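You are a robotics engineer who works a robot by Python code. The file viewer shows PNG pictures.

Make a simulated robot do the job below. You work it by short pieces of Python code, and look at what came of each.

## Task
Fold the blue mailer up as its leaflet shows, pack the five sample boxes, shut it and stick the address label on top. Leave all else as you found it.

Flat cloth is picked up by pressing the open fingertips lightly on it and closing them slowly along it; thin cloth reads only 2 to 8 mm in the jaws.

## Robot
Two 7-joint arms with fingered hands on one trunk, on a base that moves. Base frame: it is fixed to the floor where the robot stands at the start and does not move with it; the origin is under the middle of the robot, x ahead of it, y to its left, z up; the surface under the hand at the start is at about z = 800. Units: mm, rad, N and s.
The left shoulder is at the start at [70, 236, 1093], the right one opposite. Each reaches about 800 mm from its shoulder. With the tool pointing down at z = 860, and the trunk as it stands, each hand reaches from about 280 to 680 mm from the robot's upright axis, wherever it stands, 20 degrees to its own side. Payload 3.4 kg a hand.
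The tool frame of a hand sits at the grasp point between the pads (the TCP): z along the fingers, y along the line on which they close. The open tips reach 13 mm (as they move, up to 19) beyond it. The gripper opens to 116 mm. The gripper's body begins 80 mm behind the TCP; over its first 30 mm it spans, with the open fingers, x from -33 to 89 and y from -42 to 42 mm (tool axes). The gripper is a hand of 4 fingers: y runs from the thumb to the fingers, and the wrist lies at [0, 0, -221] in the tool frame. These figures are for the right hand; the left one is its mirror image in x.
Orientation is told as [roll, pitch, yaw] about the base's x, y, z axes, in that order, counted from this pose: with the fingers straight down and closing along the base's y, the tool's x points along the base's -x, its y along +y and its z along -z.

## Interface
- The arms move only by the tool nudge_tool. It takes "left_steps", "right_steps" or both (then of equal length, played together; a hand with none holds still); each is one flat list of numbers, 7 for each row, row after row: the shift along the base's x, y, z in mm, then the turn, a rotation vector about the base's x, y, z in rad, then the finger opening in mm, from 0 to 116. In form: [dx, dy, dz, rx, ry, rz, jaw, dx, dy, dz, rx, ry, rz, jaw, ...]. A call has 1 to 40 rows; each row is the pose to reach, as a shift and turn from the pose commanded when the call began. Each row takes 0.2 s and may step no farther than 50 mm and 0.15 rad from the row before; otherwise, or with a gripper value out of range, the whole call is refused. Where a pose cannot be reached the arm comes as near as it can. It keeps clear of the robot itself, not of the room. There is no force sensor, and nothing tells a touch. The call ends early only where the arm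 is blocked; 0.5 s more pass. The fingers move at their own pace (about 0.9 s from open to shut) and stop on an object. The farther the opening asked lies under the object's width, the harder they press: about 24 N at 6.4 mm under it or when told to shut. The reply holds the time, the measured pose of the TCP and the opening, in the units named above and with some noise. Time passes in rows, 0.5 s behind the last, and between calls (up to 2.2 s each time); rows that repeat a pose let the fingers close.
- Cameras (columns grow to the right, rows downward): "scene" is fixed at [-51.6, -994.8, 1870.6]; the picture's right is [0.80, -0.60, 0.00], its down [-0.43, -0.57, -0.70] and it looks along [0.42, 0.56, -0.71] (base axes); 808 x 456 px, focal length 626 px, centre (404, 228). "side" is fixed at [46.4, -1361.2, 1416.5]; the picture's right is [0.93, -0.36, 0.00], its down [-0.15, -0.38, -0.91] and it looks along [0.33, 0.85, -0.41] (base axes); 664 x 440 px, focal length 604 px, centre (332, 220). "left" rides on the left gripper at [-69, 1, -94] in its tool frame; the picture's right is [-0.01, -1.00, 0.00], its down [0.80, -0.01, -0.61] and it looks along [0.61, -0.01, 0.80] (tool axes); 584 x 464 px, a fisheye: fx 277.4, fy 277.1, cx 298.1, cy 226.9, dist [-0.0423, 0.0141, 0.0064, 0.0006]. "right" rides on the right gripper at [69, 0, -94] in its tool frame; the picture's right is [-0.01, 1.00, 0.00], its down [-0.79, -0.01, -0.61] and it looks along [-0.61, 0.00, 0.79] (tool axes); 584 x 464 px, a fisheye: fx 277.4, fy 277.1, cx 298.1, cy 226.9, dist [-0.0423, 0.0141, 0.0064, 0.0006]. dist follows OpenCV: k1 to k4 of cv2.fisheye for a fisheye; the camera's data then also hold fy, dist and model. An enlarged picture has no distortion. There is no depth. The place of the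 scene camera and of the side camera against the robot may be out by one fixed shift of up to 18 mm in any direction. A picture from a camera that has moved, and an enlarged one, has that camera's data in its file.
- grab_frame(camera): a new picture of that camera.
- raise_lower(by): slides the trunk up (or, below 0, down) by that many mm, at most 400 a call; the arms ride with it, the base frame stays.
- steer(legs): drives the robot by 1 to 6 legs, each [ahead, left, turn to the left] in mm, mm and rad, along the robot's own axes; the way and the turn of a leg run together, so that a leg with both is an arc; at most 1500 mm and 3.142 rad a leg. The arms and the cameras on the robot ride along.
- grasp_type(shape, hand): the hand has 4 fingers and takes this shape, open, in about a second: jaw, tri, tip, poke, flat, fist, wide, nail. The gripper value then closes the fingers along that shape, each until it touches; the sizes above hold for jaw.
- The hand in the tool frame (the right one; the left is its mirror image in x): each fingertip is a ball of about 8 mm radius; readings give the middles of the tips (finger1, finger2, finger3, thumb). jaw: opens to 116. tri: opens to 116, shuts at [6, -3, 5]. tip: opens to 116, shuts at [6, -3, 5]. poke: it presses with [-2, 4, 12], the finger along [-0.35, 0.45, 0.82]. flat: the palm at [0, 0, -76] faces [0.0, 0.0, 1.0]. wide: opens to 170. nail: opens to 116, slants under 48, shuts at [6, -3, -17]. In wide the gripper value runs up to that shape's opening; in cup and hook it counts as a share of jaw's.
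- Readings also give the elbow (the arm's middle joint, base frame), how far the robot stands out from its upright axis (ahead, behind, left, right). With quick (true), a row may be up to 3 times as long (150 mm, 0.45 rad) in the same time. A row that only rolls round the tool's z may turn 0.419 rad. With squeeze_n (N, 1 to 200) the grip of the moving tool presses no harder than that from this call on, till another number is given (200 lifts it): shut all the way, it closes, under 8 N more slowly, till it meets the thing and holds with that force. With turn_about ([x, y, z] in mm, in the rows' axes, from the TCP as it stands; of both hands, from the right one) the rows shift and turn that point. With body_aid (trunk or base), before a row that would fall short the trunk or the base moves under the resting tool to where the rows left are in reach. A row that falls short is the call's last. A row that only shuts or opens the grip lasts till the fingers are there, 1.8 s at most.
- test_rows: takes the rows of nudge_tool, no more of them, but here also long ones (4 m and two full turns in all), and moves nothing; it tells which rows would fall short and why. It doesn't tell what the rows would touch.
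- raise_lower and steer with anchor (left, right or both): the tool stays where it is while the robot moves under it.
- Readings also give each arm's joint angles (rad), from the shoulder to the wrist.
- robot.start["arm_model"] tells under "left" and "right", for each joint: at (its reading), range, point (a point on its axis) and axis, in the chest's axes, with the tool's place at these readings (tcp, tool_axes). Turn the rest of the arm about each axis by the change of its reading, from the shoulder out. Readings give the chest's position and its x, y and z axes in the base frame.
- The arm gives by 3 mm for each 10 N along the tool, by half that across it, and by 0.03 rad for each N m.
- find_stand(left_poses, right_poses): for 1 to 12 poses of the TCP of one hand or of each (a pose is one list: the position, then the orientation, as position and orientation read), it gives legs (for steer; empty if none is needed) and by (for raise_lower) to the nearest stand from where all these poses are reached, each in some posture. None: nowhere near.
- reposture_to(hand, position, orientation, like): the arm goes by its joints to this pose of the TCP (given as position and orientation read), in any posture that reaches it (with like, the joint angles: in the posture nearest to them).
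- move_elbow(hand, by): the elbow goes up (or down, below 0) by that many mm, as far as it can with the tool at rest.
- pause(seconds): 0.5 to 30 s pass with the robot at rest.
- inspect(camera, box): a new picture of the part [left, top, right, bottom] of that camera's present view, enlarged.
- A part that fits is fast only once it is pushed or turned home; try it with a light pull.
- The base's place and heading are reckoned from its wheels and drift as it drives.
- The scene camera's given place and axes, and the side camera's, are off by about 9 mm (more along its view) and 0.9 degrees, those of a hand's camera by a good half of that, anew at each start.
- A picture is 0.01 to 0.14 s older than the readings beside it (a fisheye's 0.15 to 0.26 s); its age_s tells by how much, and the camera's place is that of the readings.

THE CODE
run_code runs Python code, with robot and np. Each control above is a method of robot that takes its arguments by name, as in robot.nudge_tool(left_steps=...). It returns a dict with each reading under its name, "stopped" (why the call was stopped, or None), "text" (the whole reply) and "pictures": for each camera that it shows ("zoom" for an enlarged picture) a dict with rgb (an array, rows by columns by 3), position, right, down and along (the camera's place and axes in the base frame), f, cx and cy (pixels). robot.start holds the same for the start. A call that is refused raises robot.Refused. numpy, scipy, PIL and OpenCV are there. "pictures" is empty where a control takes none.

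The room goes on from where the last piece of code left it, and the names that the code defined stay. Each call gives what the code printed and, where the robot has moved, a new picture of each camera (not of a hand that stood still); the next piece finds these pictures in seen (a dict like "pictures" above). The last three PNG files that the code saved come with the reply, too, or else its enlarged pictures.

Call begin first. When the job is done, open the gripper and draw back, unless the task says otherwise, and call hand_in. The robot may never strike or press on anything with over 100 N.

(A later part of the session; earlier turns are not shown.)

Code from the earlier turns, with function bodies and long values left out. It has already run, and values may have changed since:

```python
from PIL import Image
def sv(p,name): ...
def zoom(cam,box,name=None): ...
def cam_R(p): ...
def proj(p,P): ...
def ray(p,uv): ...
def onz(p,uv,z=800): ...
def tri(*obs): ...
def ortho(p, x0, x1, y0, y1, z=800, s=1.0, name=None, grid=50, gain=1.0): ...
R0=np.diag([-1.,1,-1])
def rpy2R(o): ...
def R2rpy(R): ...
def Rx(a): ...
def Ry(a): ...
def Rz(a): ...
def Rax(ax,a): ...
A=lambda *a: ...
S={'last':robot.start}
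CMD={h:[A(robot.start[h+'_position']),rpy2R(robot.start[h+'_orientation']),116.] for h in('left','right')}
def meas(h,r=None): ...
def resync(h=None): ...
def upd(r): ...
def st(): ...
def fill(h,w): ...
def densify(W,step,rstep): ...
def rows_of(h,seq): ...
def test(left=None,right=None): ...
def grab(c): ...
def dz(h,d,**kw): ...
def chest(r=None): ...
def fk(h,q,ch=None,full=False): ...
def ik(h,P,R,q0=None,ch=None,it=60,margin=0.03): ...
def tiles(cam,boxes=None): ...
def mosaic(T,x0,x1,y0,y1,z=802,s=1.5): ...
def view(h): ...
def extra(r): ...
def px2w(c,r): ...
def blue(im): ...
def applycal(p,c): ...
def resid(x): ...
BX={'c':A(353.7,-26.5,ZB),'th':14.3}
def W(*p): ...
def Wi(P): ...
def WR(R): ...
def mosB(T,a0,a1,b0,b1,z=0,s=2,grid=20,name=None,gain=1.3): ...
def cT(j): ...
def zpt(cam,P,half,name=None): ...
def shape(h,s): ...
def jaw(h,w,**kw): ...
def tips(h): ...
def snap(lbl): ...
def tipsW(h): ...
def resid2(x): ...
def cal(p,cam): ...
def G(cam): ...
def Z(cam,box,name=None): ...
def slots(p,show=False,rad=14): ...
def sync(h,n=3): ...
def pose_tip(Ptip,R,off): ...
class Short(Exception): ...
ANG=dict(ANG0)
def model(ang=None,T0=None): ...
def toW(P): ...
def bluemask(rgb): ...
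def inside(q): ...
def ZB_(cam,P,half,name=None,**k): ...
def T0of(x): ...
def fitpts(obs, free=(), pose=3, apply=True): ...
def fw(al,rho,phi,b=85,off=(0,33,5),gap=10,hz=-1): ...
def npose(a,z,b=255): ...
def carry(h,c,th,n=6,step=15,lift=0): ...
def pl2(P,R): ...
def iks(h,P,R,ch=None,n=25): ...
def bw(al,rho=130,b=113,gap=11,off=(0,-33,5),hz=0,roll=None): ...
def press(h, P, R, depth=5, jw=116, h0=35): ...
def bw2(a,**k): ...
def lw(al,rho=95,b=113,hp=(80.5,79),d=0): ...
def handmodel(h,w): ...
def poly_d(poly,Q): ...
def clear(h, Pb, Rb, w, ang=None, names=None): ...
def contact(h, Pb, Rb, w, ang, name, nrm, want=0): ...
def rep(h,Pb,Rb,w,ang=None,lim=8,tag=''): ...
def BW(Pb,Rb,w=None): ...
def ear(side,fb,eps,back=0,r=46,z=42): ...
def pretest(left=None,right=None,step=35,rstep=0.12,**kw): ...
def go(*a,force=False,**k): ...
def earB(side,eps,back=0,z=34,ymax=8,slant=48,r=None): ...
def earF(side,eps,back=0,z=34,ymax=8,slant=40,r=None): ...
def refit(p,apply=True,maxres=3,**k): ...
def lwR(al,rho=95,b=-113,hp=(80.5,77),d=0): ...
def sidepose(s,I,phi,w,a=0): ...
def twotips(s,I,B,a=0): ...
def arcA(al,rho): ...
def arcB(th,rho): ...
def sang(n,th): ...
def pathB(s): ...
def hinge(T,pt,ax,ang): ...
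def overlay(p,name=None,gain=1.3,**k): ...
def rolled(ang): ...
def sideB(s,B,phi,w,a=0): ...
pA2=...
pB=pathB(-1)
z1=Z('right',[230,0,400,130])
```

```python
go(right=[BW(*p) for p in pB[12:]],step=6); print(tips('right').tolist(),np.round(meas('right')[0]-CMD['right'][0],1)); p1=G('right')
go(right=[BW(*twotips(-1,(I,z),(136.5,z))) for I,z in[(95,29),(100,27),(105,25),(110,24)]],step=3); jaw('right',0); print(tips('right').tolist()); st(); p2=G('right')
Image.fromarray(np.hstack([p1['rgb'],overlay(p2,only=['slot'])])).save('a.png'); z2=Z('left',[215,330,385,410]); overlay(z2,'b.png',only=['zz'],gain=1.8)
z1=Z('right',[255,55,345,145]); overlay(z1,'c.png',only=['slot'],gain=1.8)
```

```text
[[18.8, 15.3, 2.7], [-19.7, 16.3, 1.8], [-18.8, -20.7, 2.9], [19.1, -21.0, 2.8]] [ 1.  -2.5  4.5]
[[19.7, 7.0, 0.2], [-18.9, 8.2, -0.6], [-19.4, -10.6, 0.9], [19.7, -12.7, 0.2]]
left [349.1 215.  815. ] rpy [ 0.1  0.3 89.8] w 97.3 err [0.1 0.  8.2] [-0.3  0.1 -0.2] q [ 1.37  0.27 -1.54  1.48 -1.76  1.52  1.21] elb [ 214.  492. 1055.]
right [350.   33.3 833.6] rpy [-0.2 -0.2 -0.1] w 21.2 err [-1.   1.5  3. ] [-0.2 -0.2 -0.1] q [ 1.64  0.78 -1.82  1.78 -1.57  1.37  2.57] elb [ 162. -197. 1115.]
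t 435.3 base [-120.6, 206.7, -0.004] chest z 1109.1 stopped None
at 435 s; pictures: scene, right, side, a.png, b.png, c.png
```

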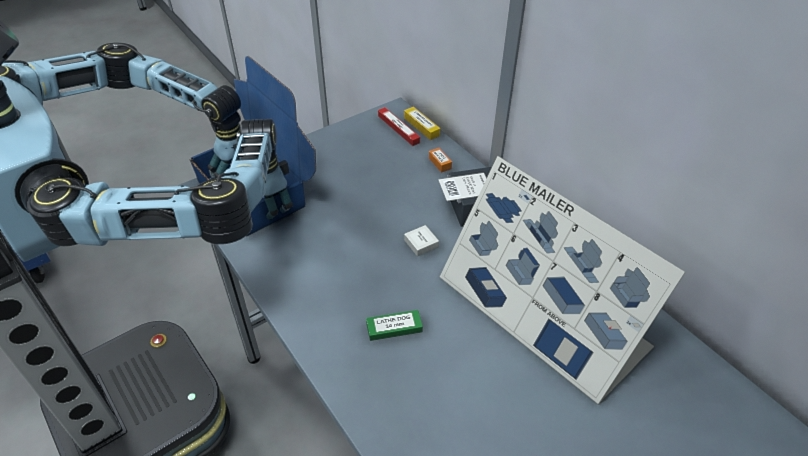

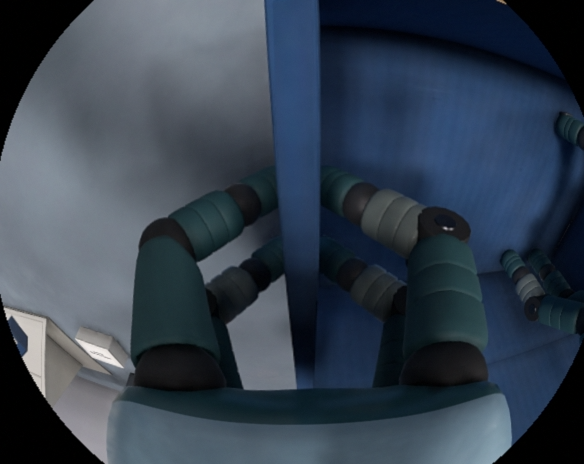

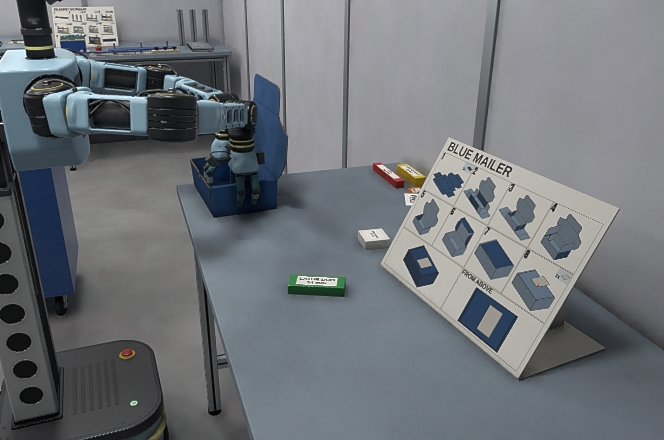

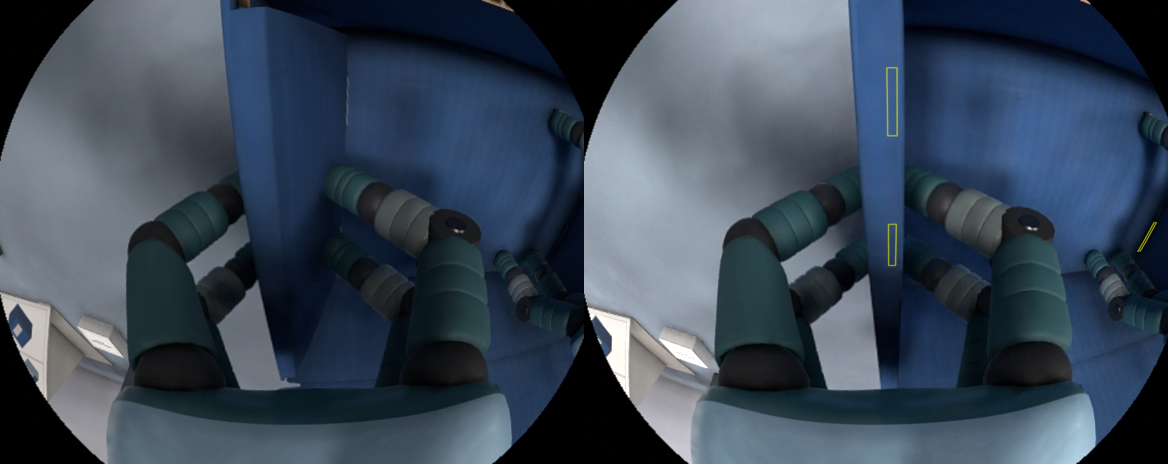

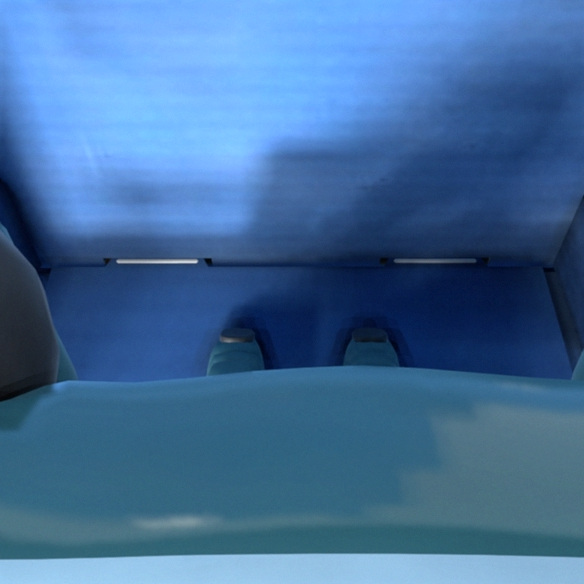

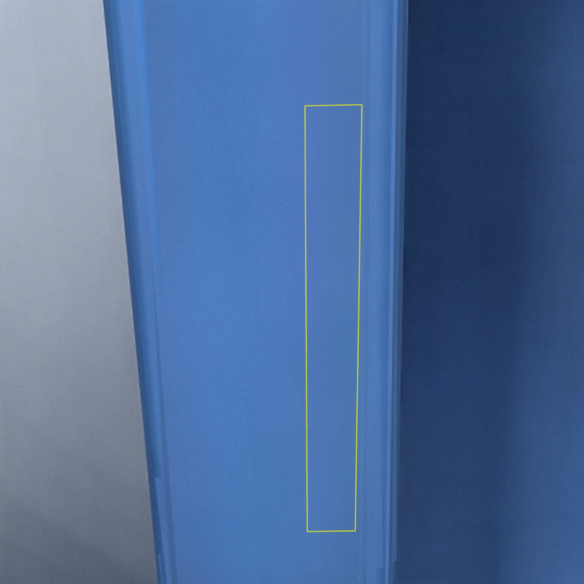

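```python
go(right=[(None,None,w) for w in(10,14,18,22,26,30,34,40)]); upd(robot.pause(seconds=1)); print(tips('right').tolist())
z2=Z('left',[215,330,385,410]); overlay(z2,'b.png',only=['zz'],gain=1.5); z2=Z('left',[315,345,385,395]); overlay(z2,'a.png',only=['zz'],gain=1.5)
```

```text
[[19.2, 28.3, 4.0], [-18.7, 28.4, 5.2], [-18.9, -28.8, 5.0], [19.5, -28.1, 5.3]]
at 440 s; pictures: scene, right, left, side, b.png, a.png
```

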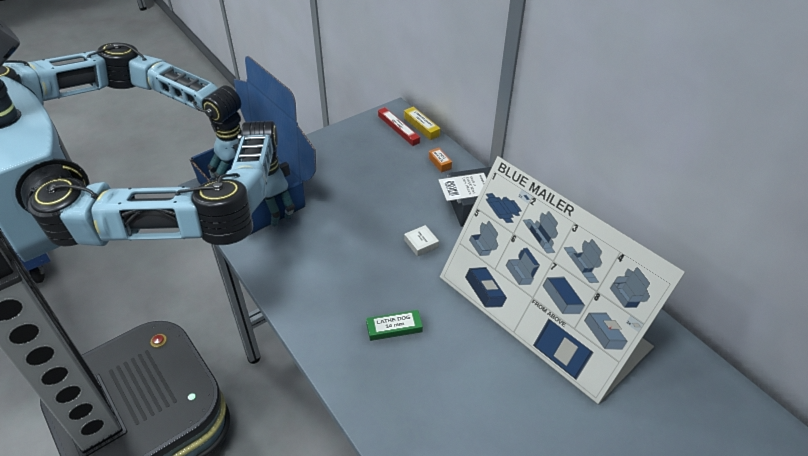

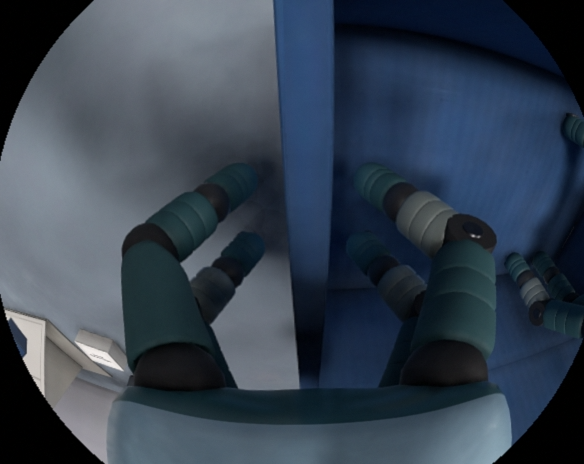

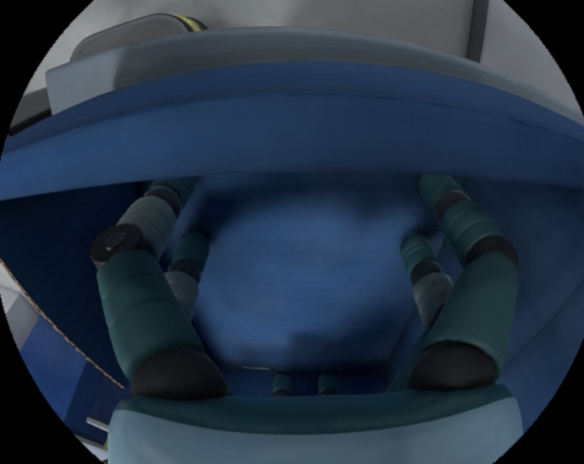

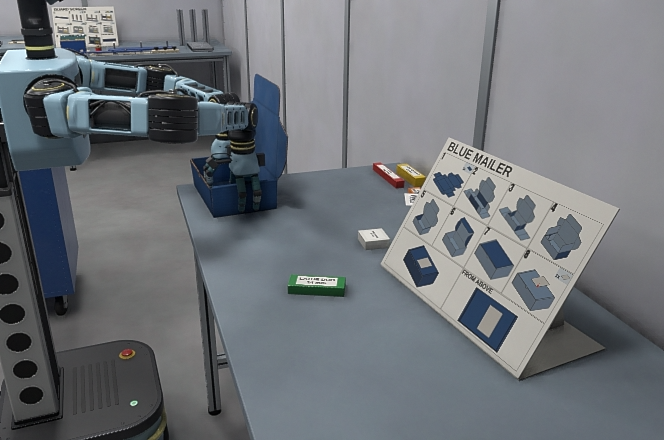

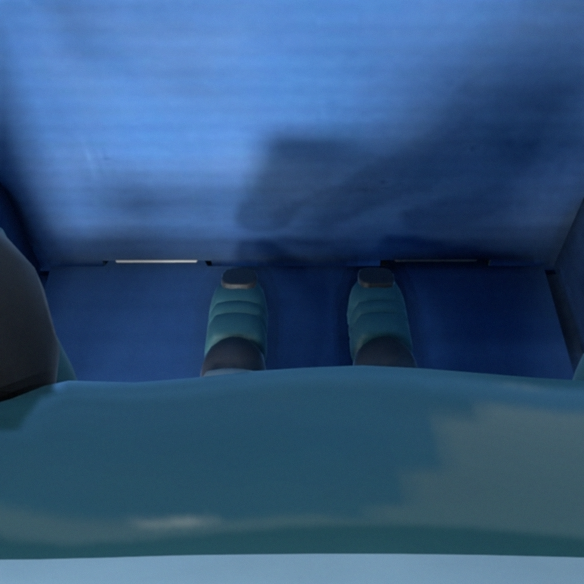

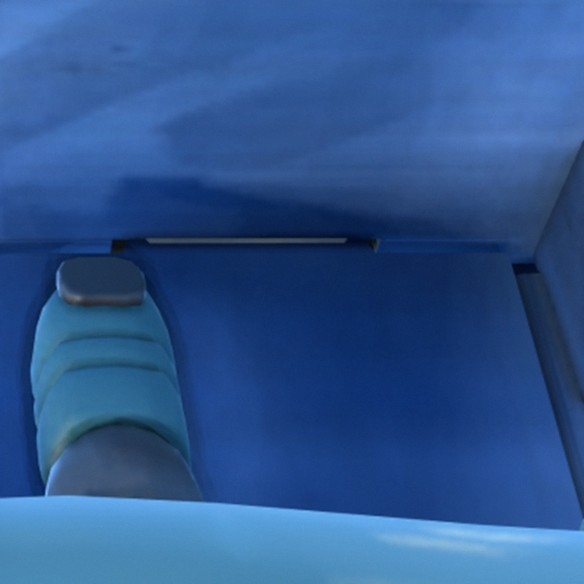

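```python
ANG.update(sang('R',270))
go(right=[(W(0,-123,140),None,50)],left=[(W(0,65,140),)],step=25)
go(left=[(W(-60,230,200),WR(Rz(120)@R0),116)],right=[((330,-150,1000),Rz(60)@R0,116)])
r=upd(robot.steer(legs=[[0,-260,0]])) if False else None
sync('right',2); pr1=G('right'); sync('left',2); pl1=G('left'); st()
ZB_('scene',W(0,0,60),70,'a.png',only=['zz'])
ps=cal(zoom('scene',[350,90,510,350]),'scene'); sv(ps,'b.png'); print(ps['rgb'].shape)
```

```text
left [ 290.   384.5 1001.6] rpy [  0.   -0.2 119.8] w 113.5 err [0. 0. 0.] [ 0. -0.  0.] q [ 1.65  0.88 -1.31  2.   -1.39  1.85  1.67] elb [ 143.  636. 1136.]
right [ 329.6 -148.1  999. ] rpy [-0.2 -0.1 60. ] w 115.5 err [-0.4  0.2  0. ] [-0.  0.  0.] q [ 1.88  1.24 -1.61  1.76 -1.42  1.8   1.06] elb [  57. -277. 1148.]
t 446.4 base [-120.7, 206.7, -0.004] chest z 1113.5 stopped None
(456, 808, 3)
at 446 s; pictures: scene, right, left, side, a.png, b.png
```

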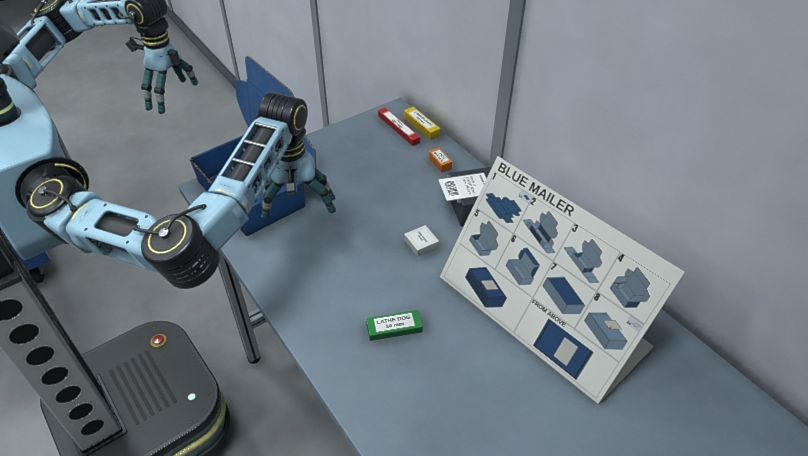

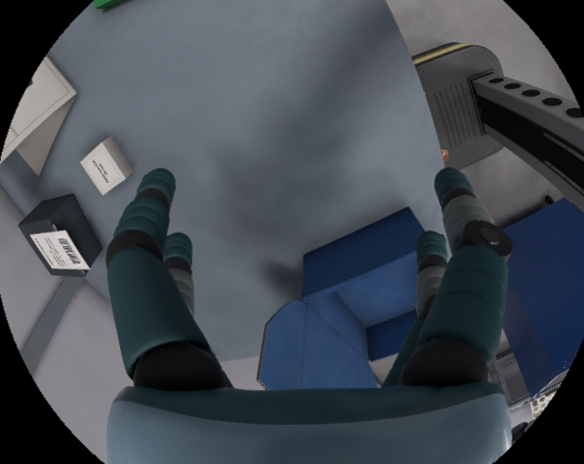

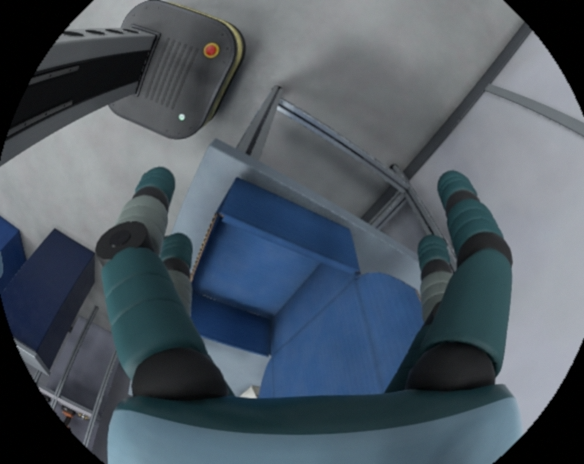

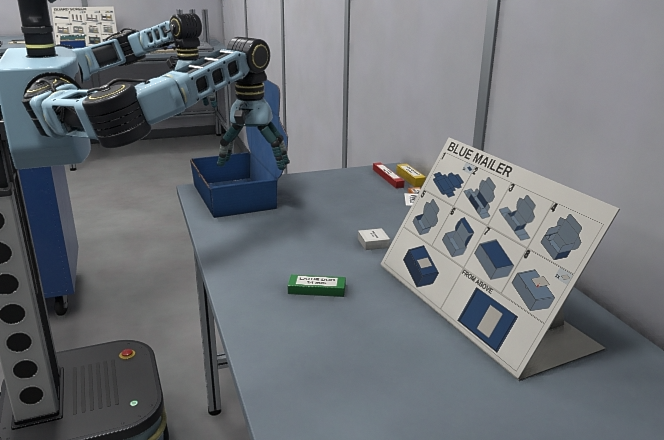

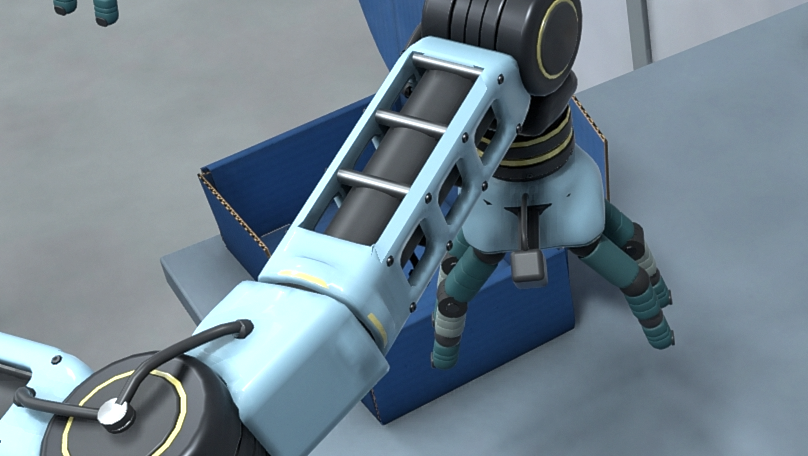

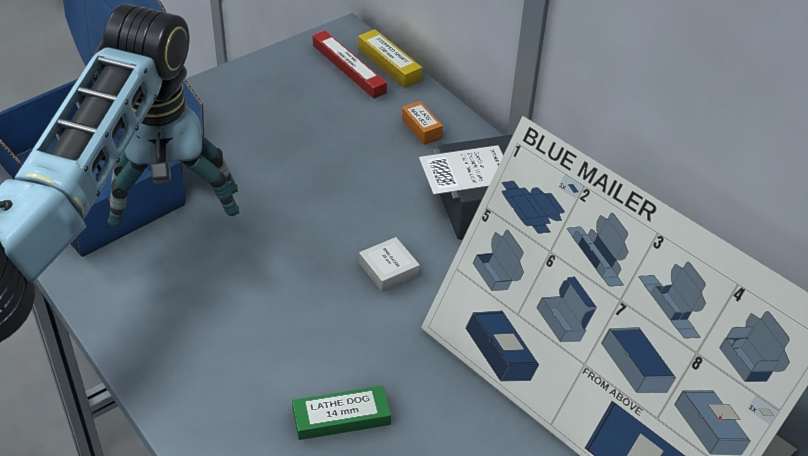

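```python
IT={}
def item(p,top,bot,i):
    b=onz(p,bot,799.5); hs=np.arange(5,60,0.25); h=hs[np.argmin([np.linalg.norm(proj(p,b+A(0,0,x))-A(top[i])) for x in hs])]
    C=np.array([onz(p,u,799.5+h) for u in top]); e1=(C[1]-C[0]+C[2]-C[3])/2; e2=(C[3]-C[0]+C[2]-C[1])/2
    if np.linalg.norm(e1)<np.linalg.norm(e2): e1,e2=e2,e1
    return dict(c=C.mean(0)[:2],h=h,L=np.linalg.norm(e1),w=np.linalg.norm(e2),ang=np.degrees(np.arctan2(e1[1],e1[0]))%180)
for n,top,bot in[('red',[(313,37),(325,31),(386,81),(373,88)],(373,97)),('yellow',[(358,36),(373,29),(422,65),(406,73)],(406,86)),('orange',[(402,108),(418,100),(443,123),(426,131)],(426,143)),('white',[(359,253),(394,237),(420,264),(382,281)],(382,290)),('green',[(292,402),(386,387),(392,414),(297,428)],(299,438))]:
    IT[n]=item(ps,top,bot,3); print(n,{k:np.round(v,1) for k,v in IT[n].items()})
print('table back corner',onz(ps,(353,14)),onz(ps,(505,135)),'leaflet foot',onz(ps,(422,328)))
pside=cal(grab('side'),'side'); psc=cal(grab('scene'),'scene')
print('leaflet top-left',tri((psc,(499,157)),(pside,(449,138))),'top right',tri((psc,(685,272)),(pside,(619,208))))
```

```text
red {'c': array([812. , 141.4]), 'h': np.float64(18.0), 'L': np.float64(167.2), 'w': np.float64(26.6), 'ang': np.float64(88.4)}
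yellow {'c': array([871.2, 109.7]), 'h': np.float64(26.0), 'L': np.float64(124.9), 'w': np.float64(32.6), 'ang': np.float64(90.1)}
orange {'c': array([809.2, -46.7]), 'h': np.float64(23.8), 'L': np.float64(64.8), 'w': np.float64(32.1), 'ang': np.float64(84.9)}
white {'c': array([ 585.3, -243.3]), 'h': np.float64(18.0), 'L': np.float64(59.6), 'w': np.float64(58.0), 'ang': np.float64(84.5)}
green {'c': array([ 388. , -399.5]), 'h': np.float64(21.0), 'L': np.float64(113.7), 'w': np.float64(38.7), 'ang': np.float64(152.8)}
table back corner [909.70803505 256.30841486 800.        ] [ 897.95533622 -138.84464769  800.        ] leaflet foot [ 552.94069028 -352.0785761   800.        ]
leaflet top-left (array([ 705.72755442, -341.46757218, 1064.79970916]), [0.3, 0.3]) top right (array([ 747.28244033, -761.20028376, 1063.45886486]), [1.3, 1.3])
at 446 s; pictures: none, as the robot has not moved
```

```python
ortho(pl1,-450,1000,-200,700,z=180,s=0.6,name='a.png',grid=100,gain=1.5)
print('leg foot',tri((pside,(214,414)),(pl1,(277,89))), tri((psc,(254,361)),(pl1,(277,89))))
ortho(pr1,-450,1000,-1000,500,z=180,s=0.5,name='b.png',grid=100,gain=1.5)
```

```text
leg foot (array([251.19304891, 267.7530875 , -31.61216595]), [4.8, 4.8]) (array([255.14430259, 265.74696194, -42.63253928]), [0.9, 0.9])
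at 446 s; pictures: a.png, b.png
```

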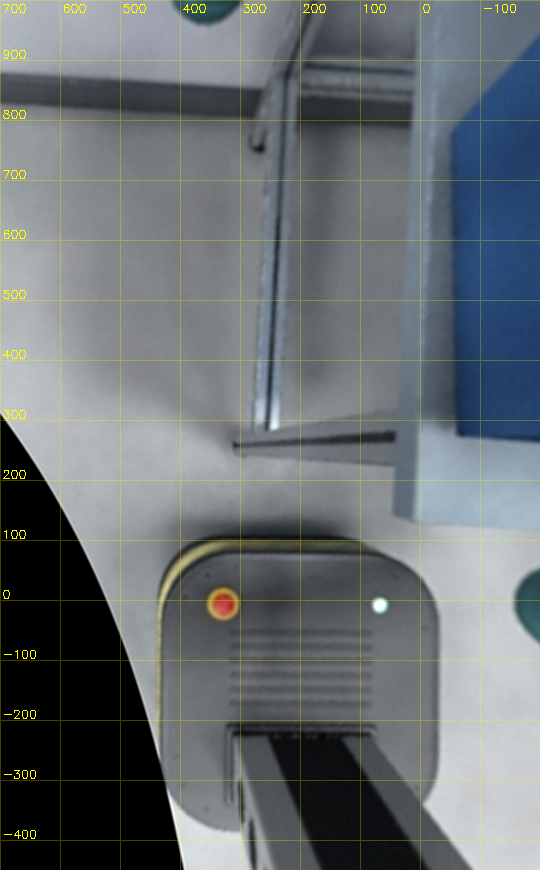

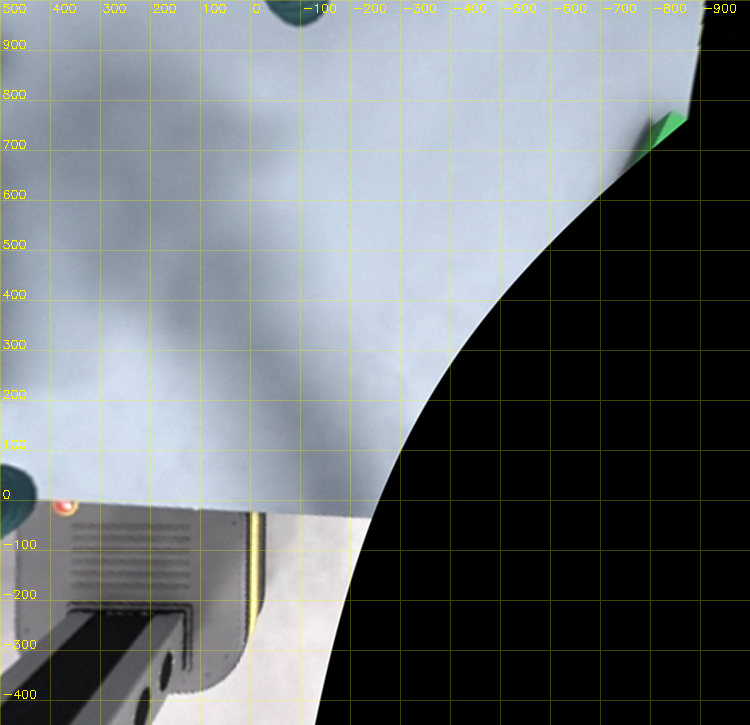

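```python
def drive(x,y,th=0):
    x0,y0,t0=S['last']['robot x, y, heading']; d=Rz(-np.degrees(t0))@A(x-x0,y-y0,0); legs=[[float(d[0]),float(d[1]),0.]]
    if abs(np.radians(th)-t0)>0.02: legs.append([0,0,float(np.radians(th)-t0)])
    r=upd(robot.steer(legs=legs)); print('drive',r['robot x, y, heading'],r['stopped'],extra(r)); sync('left',2); sync('right',2)
go(left=[((170,600,1000),Rz(120)@R0,116)])
drive(-25,-20)
def look(h,x0,x1,y0,y1,z,name,s=3,p=None):
    sav=dict(BX); BX.update(c=A(0,0,0),th=0)
    p=p or G(h); C=proj(p,np.array([[x,y,z] for x in(x0,x1) for y in(y0,y1)])); lo=np.clip(C.min(0),0,[583,463]); hi=np.clip(C.max(0),0,[584,464])
    zz=Z(h,[int(lo[0]),int(lo[1]),int(hi[0]),int(hi[1])]); im=mosB([zz],x0,x1,y0,y1,z=z,s=s,name=name,grid=10 if s>=4 else 20); BX.update(sav); return zz
c=IT['white']['c']; go(right=[((c[0]-10,c[1],905),Rz(-5)@R0,85)]); st()
zw=look('right',c[0]-70,c[0]+70,c[1]-70,c[1]+70,818,'a.png',s=4)
```

```text
drive [-21.5, -21.4, -0.0] None []
left [ 272.8  374.  1000. ] rpy [1.000e-01 2.000e-01 1.203e+02] w 113.5 err [-0.2  0.6 -0.1] [-0.1 -0.1 -0. ] q [ 1.58  1.82 -1.18  2.29 -1.3   1.87  1.03] elb [   5.  493. 1123.]
right [ 576.1 -241.6  905.8] rpy [-0.3  0.  -4.8] w 84.0 err [0.8 1.7 0.8] [-0.3  0.   0.2] q [ 1.65  0.54 -1.67  1.07 -1.48  1.55  2.18] elb [ 295. -371. 1136.]
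t 456.6 base [-21.5, -21.4, -0.0] chest z 1113.2 stopped None
at 457 s; pictures: scene, right, left, side, a.png
```

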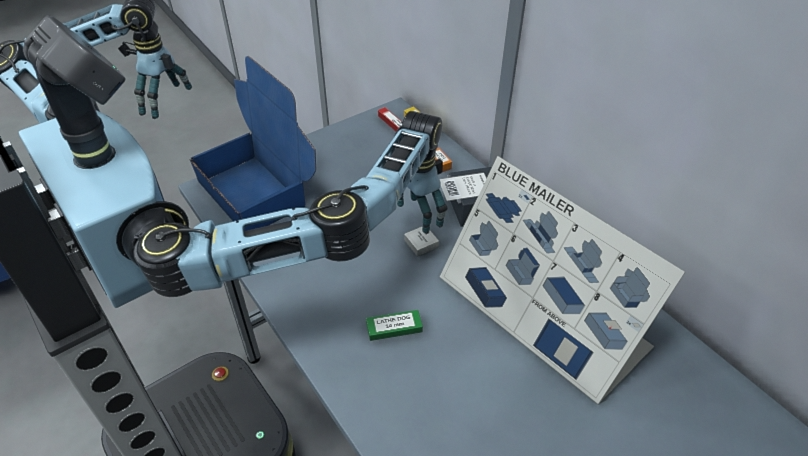

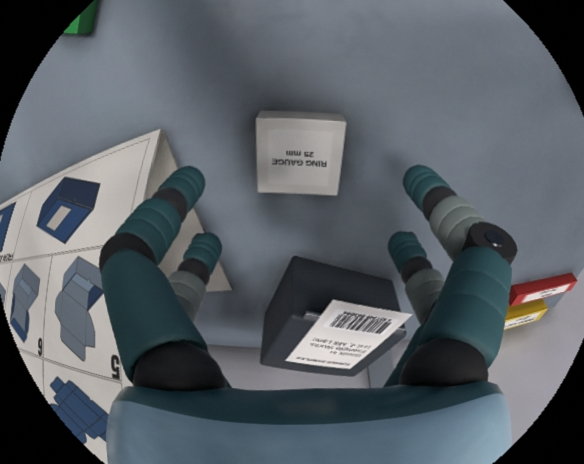

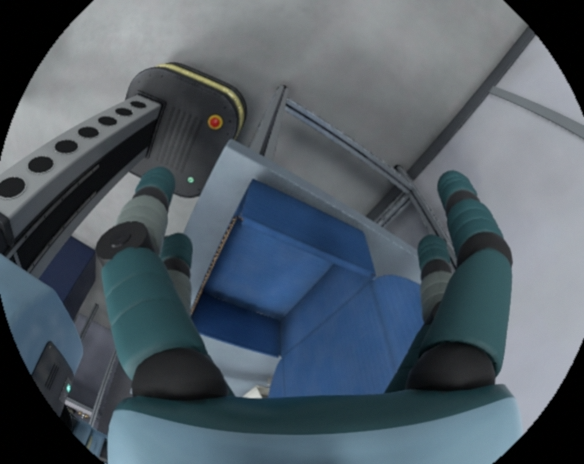

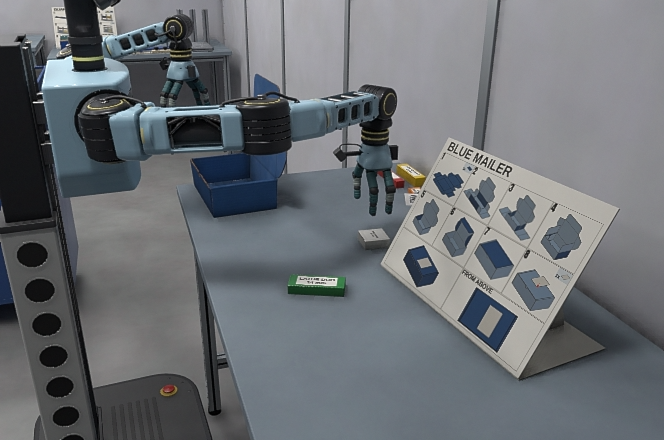

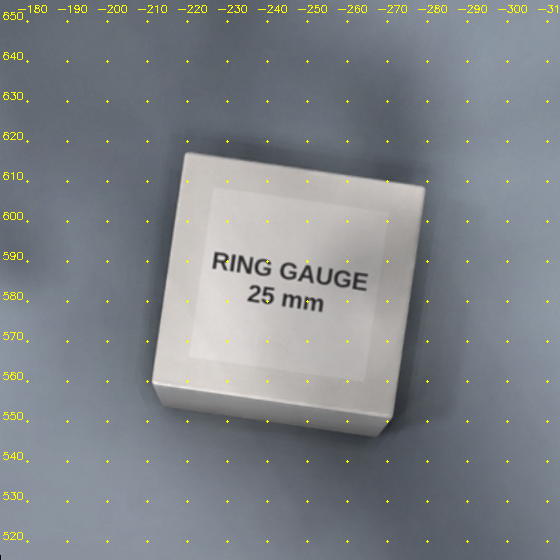

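```python
def pick(h,P,R,wopen,sq=15,up=120,h0=60):
    go(**{h:[(A(P)+A(0,0,h0),R,wopen)]}); sync(h,2); go(**{h:[(A(P)+A(0,0,h0/2),R),(P,R)]},step=12)
    e=meas(h)[0]-A(P); jaw(h,0,squeeze_n=sq); upd(robot.pause(seconds=0.5)); print('err',np.round(e,1),'tips',tips(h).tolist())
    go(**{h:[(A(P)+A(0,0,12),)]},step=4); go(**{h:[(A(P)+A(0,0,up),)]},step=20); print('tips',tips(h).tolist())
pick('right',(582.5,-245,817),Rz(-8)@R0,80)
go(right=[((420,-120,950),R0)]); go(right=[(W(10,-50,125),WR(R0))]); sync('right',2); st()
overlay(G('right'),'a.png',s=1.5,only=['base','F','Bk','sL','sR'])
```

```text
err [ 0.5 -1.8 -0.4] tips [[19.9, 34.9, 5.1], [-19.3, 35.7, 4.9], [-18.9, -34.6, 5.7], [19.0, -35.0, 3.9]]
tips [[19.9, 34.9, 5.1], [-19.3, 35.7, 4.9], [-18.9, -34.6, 5.7], [19.0, -35.0, 3.9]]
left [ 272.4  375.8 1000.2] rpy [1.000e-01 2.000e-01 1.203e+02] w 113.5 err [-0.7  2.4  0.1] [-0.1 -0.1 -0. ] q [ 1.58  1.82 -1.18  2.29 -1.3   1.87  1.04] elb [   7.  490. 1126.]
right [360.5 105.4 927.4] rpy [-0.1 -0.1 -0.5] w 53.7 err [0.1 0.  0. ] [-0.  -0.  -0.1] q [ 2.   -0.14 -1.87  1.44 -1.09  1.3   3.02] elb [ 295. -190. 1220.]
t 470.9 base [-21.5, -21.4, -0.0] chest z 1114.5 stopped None
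at 471 s; pictures: scene, right, side, a.png
```

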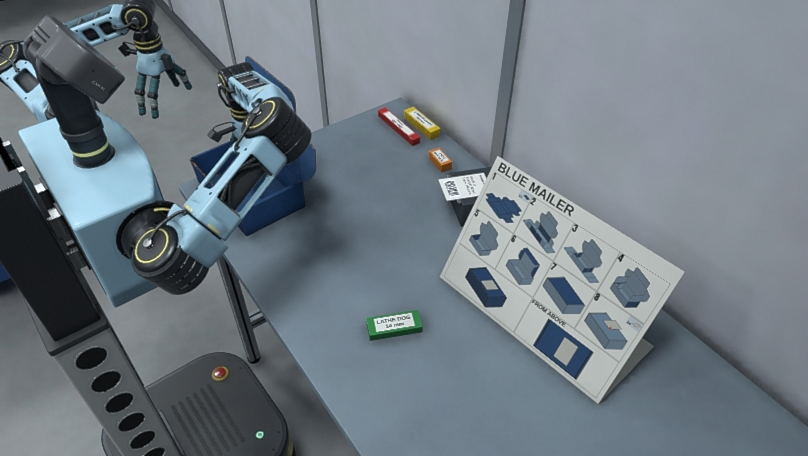

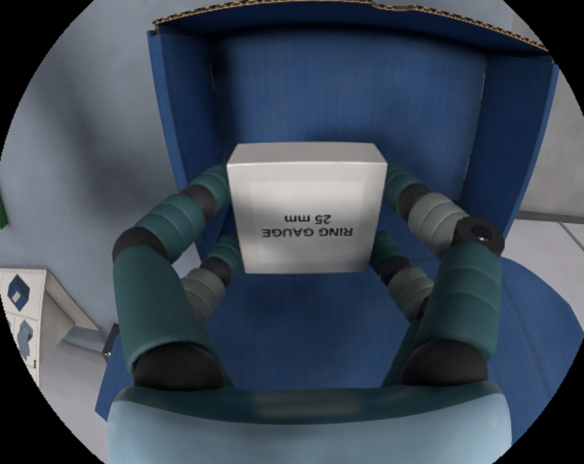

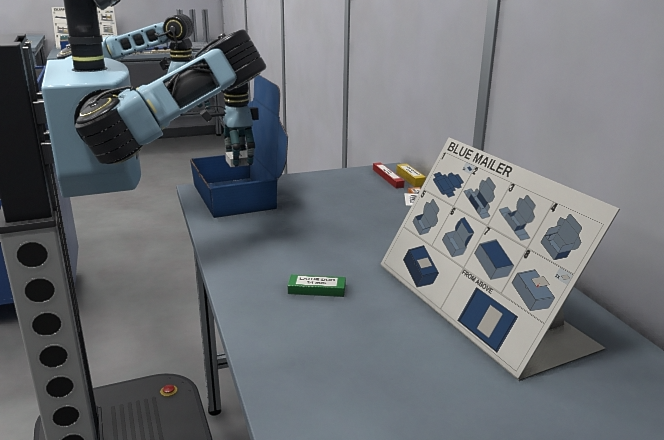

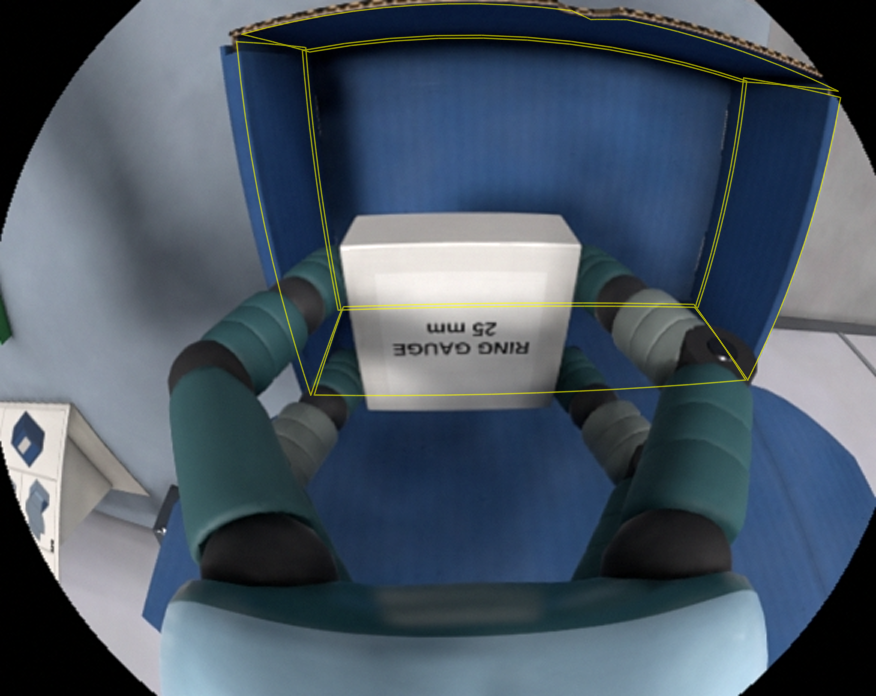

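```python
BX['c']=W(0,-4,0); ANG.update(F=86,Bk=87,lid=-6)
def place(h,Pb,Rb,wopen,h0=110,up=110):
    go(**{h:[BW(A(Pb)+A(0,0,h0),Rb)]},step=20); e=meas(h)[0]-CMD[h][0]; CMD[h][0]=CMD[h][0]+e*0.6
    go(**{h:[BW(A(Pb)+A(0,0,25),Rb)]},step=15); go(**{h:[BW(A(Pb),Rb)]},step=5); print('err',np.round(meas(h)[0]-CMD[h][0],1))
    jaw(h,wopen); jaw(h,wopen); print(tips(h).tolist())
    if up: go(**{h:[BW(A(Pb)+A(0,0,30),Rb)]},step=8); go(**{h:[BW(A(Pb)+A(0,0,up),Rb)]},step=20)
rep('right',A(27,-44,17.5),Rz(2)@R0,70)
place('right',(27,-44,17.5),Rz(2)@R0,70)
overlay(G('right'),'a.png',s=1.2,only=['base','F','Bk','sL','sR'])
```

```text
[ 27. -44.  18.] {'base': (4.9, 'tip'), 'lid': (7.0, 'aux'), 'iR': (7.8, 'dist'), 'table': (7.9, 'tip')}
err [0.6 0.1 0.3]
[[18.7, 42.9, 5.2], [-18.9, 43.4, 5.6], [-18.5, -43.0, 5.5], [18.3, -43.0, 3.0]]
at 479 s; pictures: scene, right, side, a.png
```

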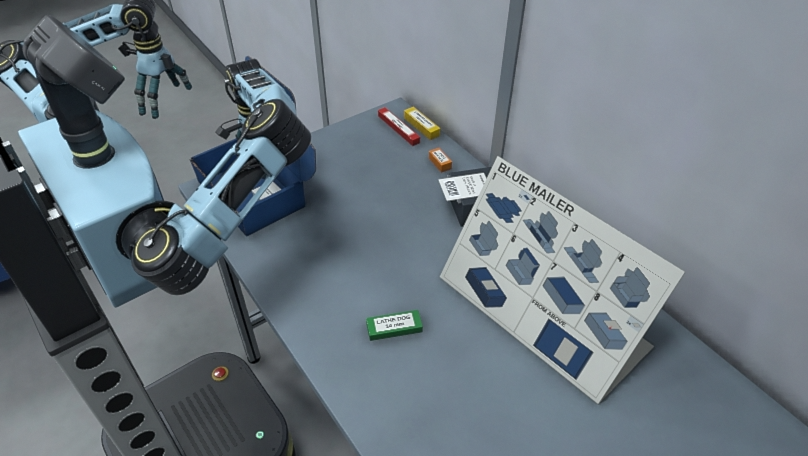

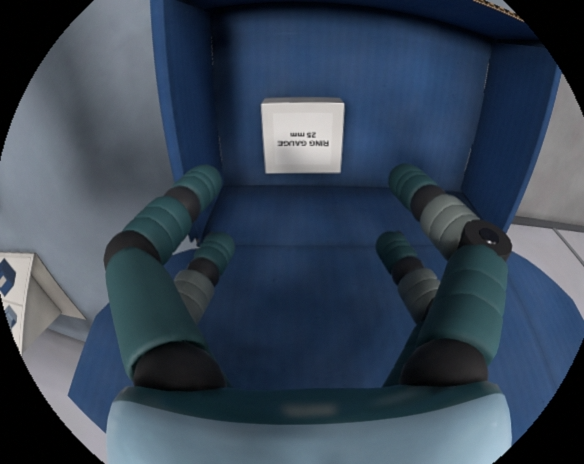

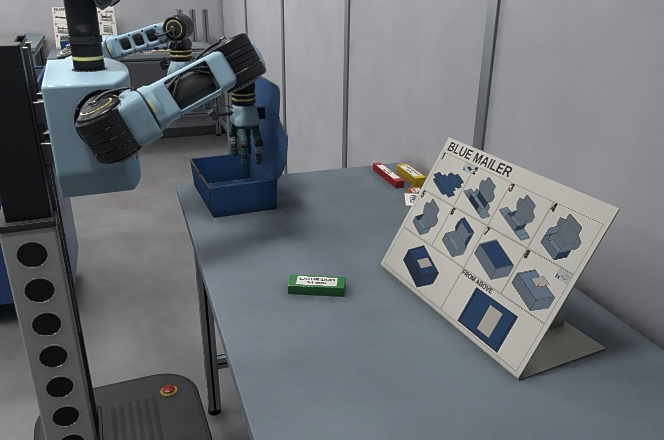

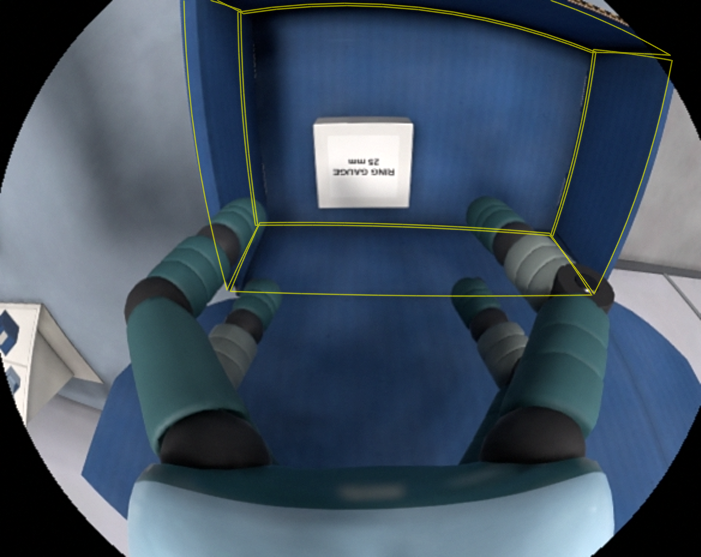

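```python
go(right=[BW(A(15,10,125),Rz(90)@R0,0)]); jaw('right',0); sync('right',2)
rep('right',A(25,22,18),Rz(90)@R0,0)
go(right=[BW(A(25,24,60),Rz(90)@R0),BW(A(25,24,18),Rz(90)@R0)],step=15); go(right=[BW(A(25,-9,18),Rz(90)@R0)],step=4); go(right=[BW(A(25,-2,18),Rz(90)@R0)],step=5)
go(right=[BW(A(15,-2,125),Rz(90)@R0)],step=20); overlay(G('right'),'b.png',only=['base','F','Bk','sL','sR'])
c=IT['green']['c']
go(right=[(W(-20,-200,130),Rz(110)@R0,70),((c[0],c[1],905),Rz(153)@R0,70)]); sync('right',2)
zw=look('right',c[0]-80,c[0]+80,c[1]-80,c[1]+80,825,'a.png',s=4)
```

```text
[25. 22. 18.] {'base': (5.4, 'tip')}
of 8 rows: ["right hand would fall short: row 8 (row 8: the arm would meet the robot's body; short by 10.0 mm and 0.0 rad; the last pose is in reach with the trunk moved by -50.0 mm; with body_aid the robot looks for a place from which the rows are in reach)"]
Traceback (most recent call last):
  File "code85", line 4, in <module>
    go(right=[BW(A(25,24,60),Rz(90)@R0),BW(A(25,24,18),Rz(90)@R0)],step=15); go(right=[BW(A(25,-9,18),Rz(90)@R0)],step=4); go(right=[BW(A(25,-2,18),Rz(90)@R0)],step=5)
    ~~^^^^^^^^^^^^^^^^^^^^^^^^^^^^^^^^^^^^^^^^^^^^^^^^^^^^^^^^^^^^^^^^^^^^^
  File "code50", line 11, in go
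    if bad: print('of',n,'rows:',bad); raise Short('test failed, nothing moved')
                                       ^^^^^^^^^^^^^^^^^^^^^^^^^^^^^^^^^^^^^^^^^
Short: test failed, nothing moved
at 484 s; pictures: scene, right, side
```

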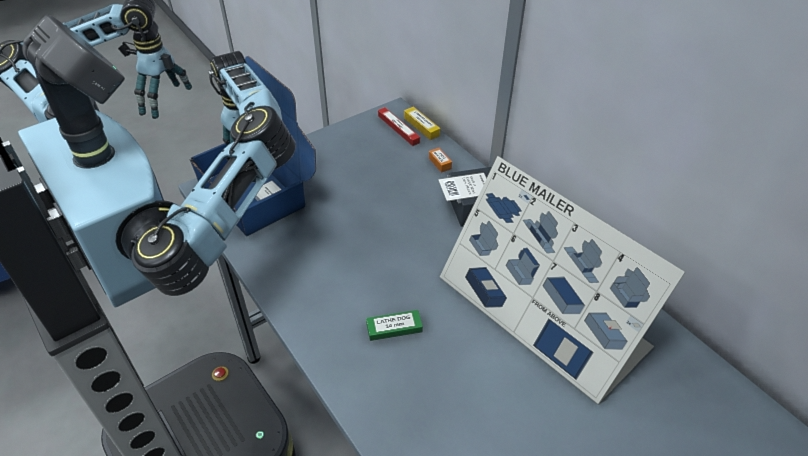

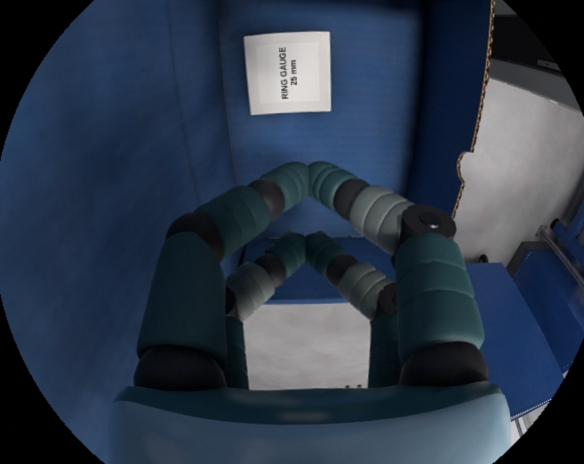

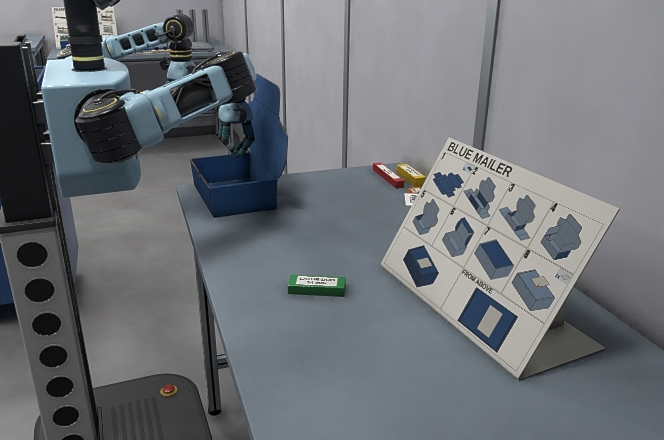

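```python
go(right=[BW(A(-20,-120,140),Rz(90)@R0,40)])
drive(-110,-20)
go(right=[BW(A(-84,-45,135),Rz(90)@R0,40)]); sync('right',2); overlay(G('right'),'a.png',s=1.2,only=['base','F','Bk','sL','sR']); st()
```

```text
drive [-111.8, -14.9, -0.0] None []
left [185.4 376.4 999.3] rpy [1.000e-01 2.000e-01 1.203e+02] w 113.5 err [-0.1  0.   0. ] [ 0. -0. -0.] q [ 1.58  1.82 -1.18  2.29 -1.3   1.87  1.04] elb [ -84.  494. 1124.]
right [265.7 106.4 936.1] rpy [ 0.1  0.  89.8] w 39.5 err [0. 0. 0.] [-0.  0. -0.] q [ 1.88 -0.1  -1.72  1.45 -1.24  1.43  1.51] elb [ 218. -199. 1193.]
t 492.0 base [-111.8, -14.9, -0.0] chest z 1113.5 stopped None
at 492 s; pictures: scene, right, left, side, a.png
```

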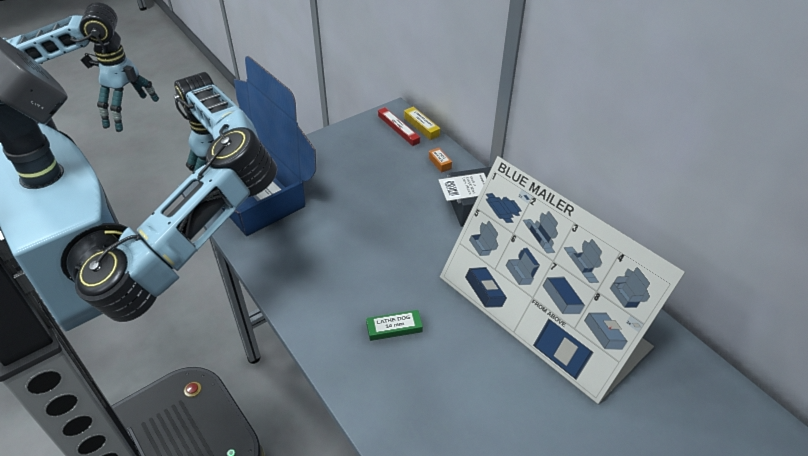

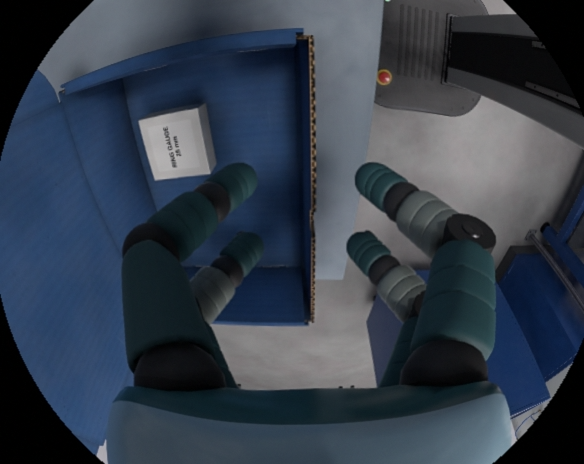

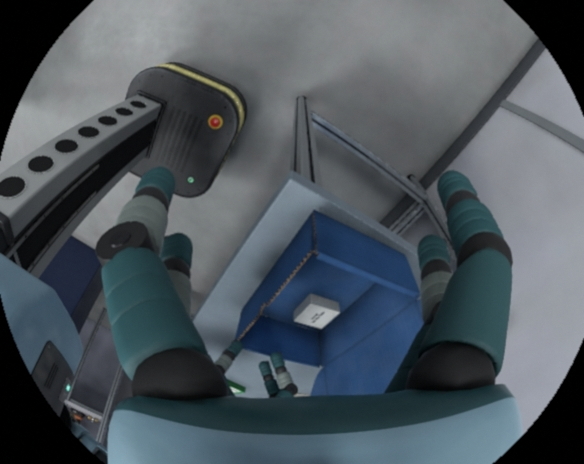

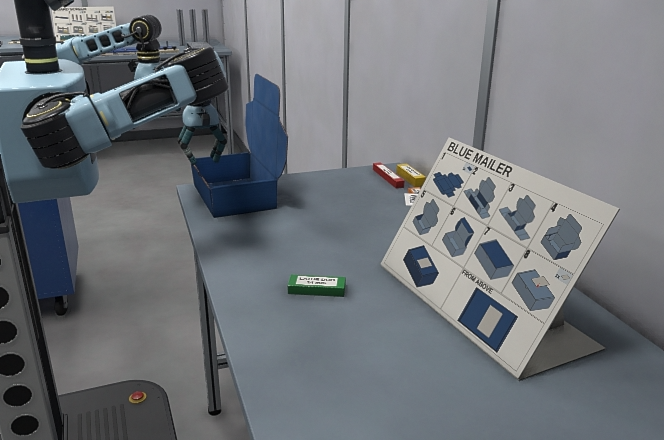

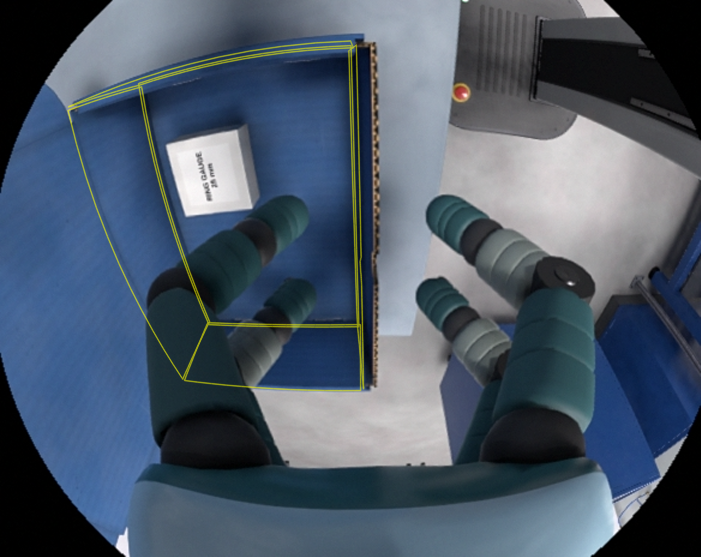

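```python
BX['c']=W(-2.5,0,0); ANG['F']=85
go(right=[BW(A(-85,-35,100),Rz(90)@R0,36),BW(A(-85,-35,50),Rz(90)@R0,36)],step=15); jaw('right',0,squeeze_n=18)
Ppin=Wi(CMD['right'][0]); go(right=[BW(Ppin+A(2,0,0.7),Rz(90)@R0)])
carry('right',(350,-130),0,n=5,step=14); st()
jaw('right',36); jaw('right',36); go(right=[BW(A(-85,-35,135),Rz(90)@R0,36)],step=20); go(right=[BW(A(0,0,135),Rz(90)@R0,116)]); sync('right',2)
overlay(G('right'),'a.png',s=1.3,only=['base','F','Bk','sL','sR'])
```

```text
left [185.3 375.8 999.5] rpy [1.000e-01 2.000e-01 1.203e+02] w 113.5 err [-0.2 -0.6  0.2] [ 0. -0. -0.] q [ 1.58  1.82 -1.18  2.29 -1.3   1.87  1.03] elb [ -82.  492. 1124.]
right [ 268.2 -165.9  853. ] rpy [-0.2 -0.2 90.5] w 2.3 err [ 1.2 -0.9  0.3] [ 0.2 -0.2  0.5] q [ 1.92  0.83 -2.06  2.18 -1.51  1.24  1.28] elb [ 156. -437. 1172.]
t 502.3 base [-111.8, -14.9, -0.0] chest z 1112.8 stopped None
at 508 s; pictures: scene, right, side, a.png
```

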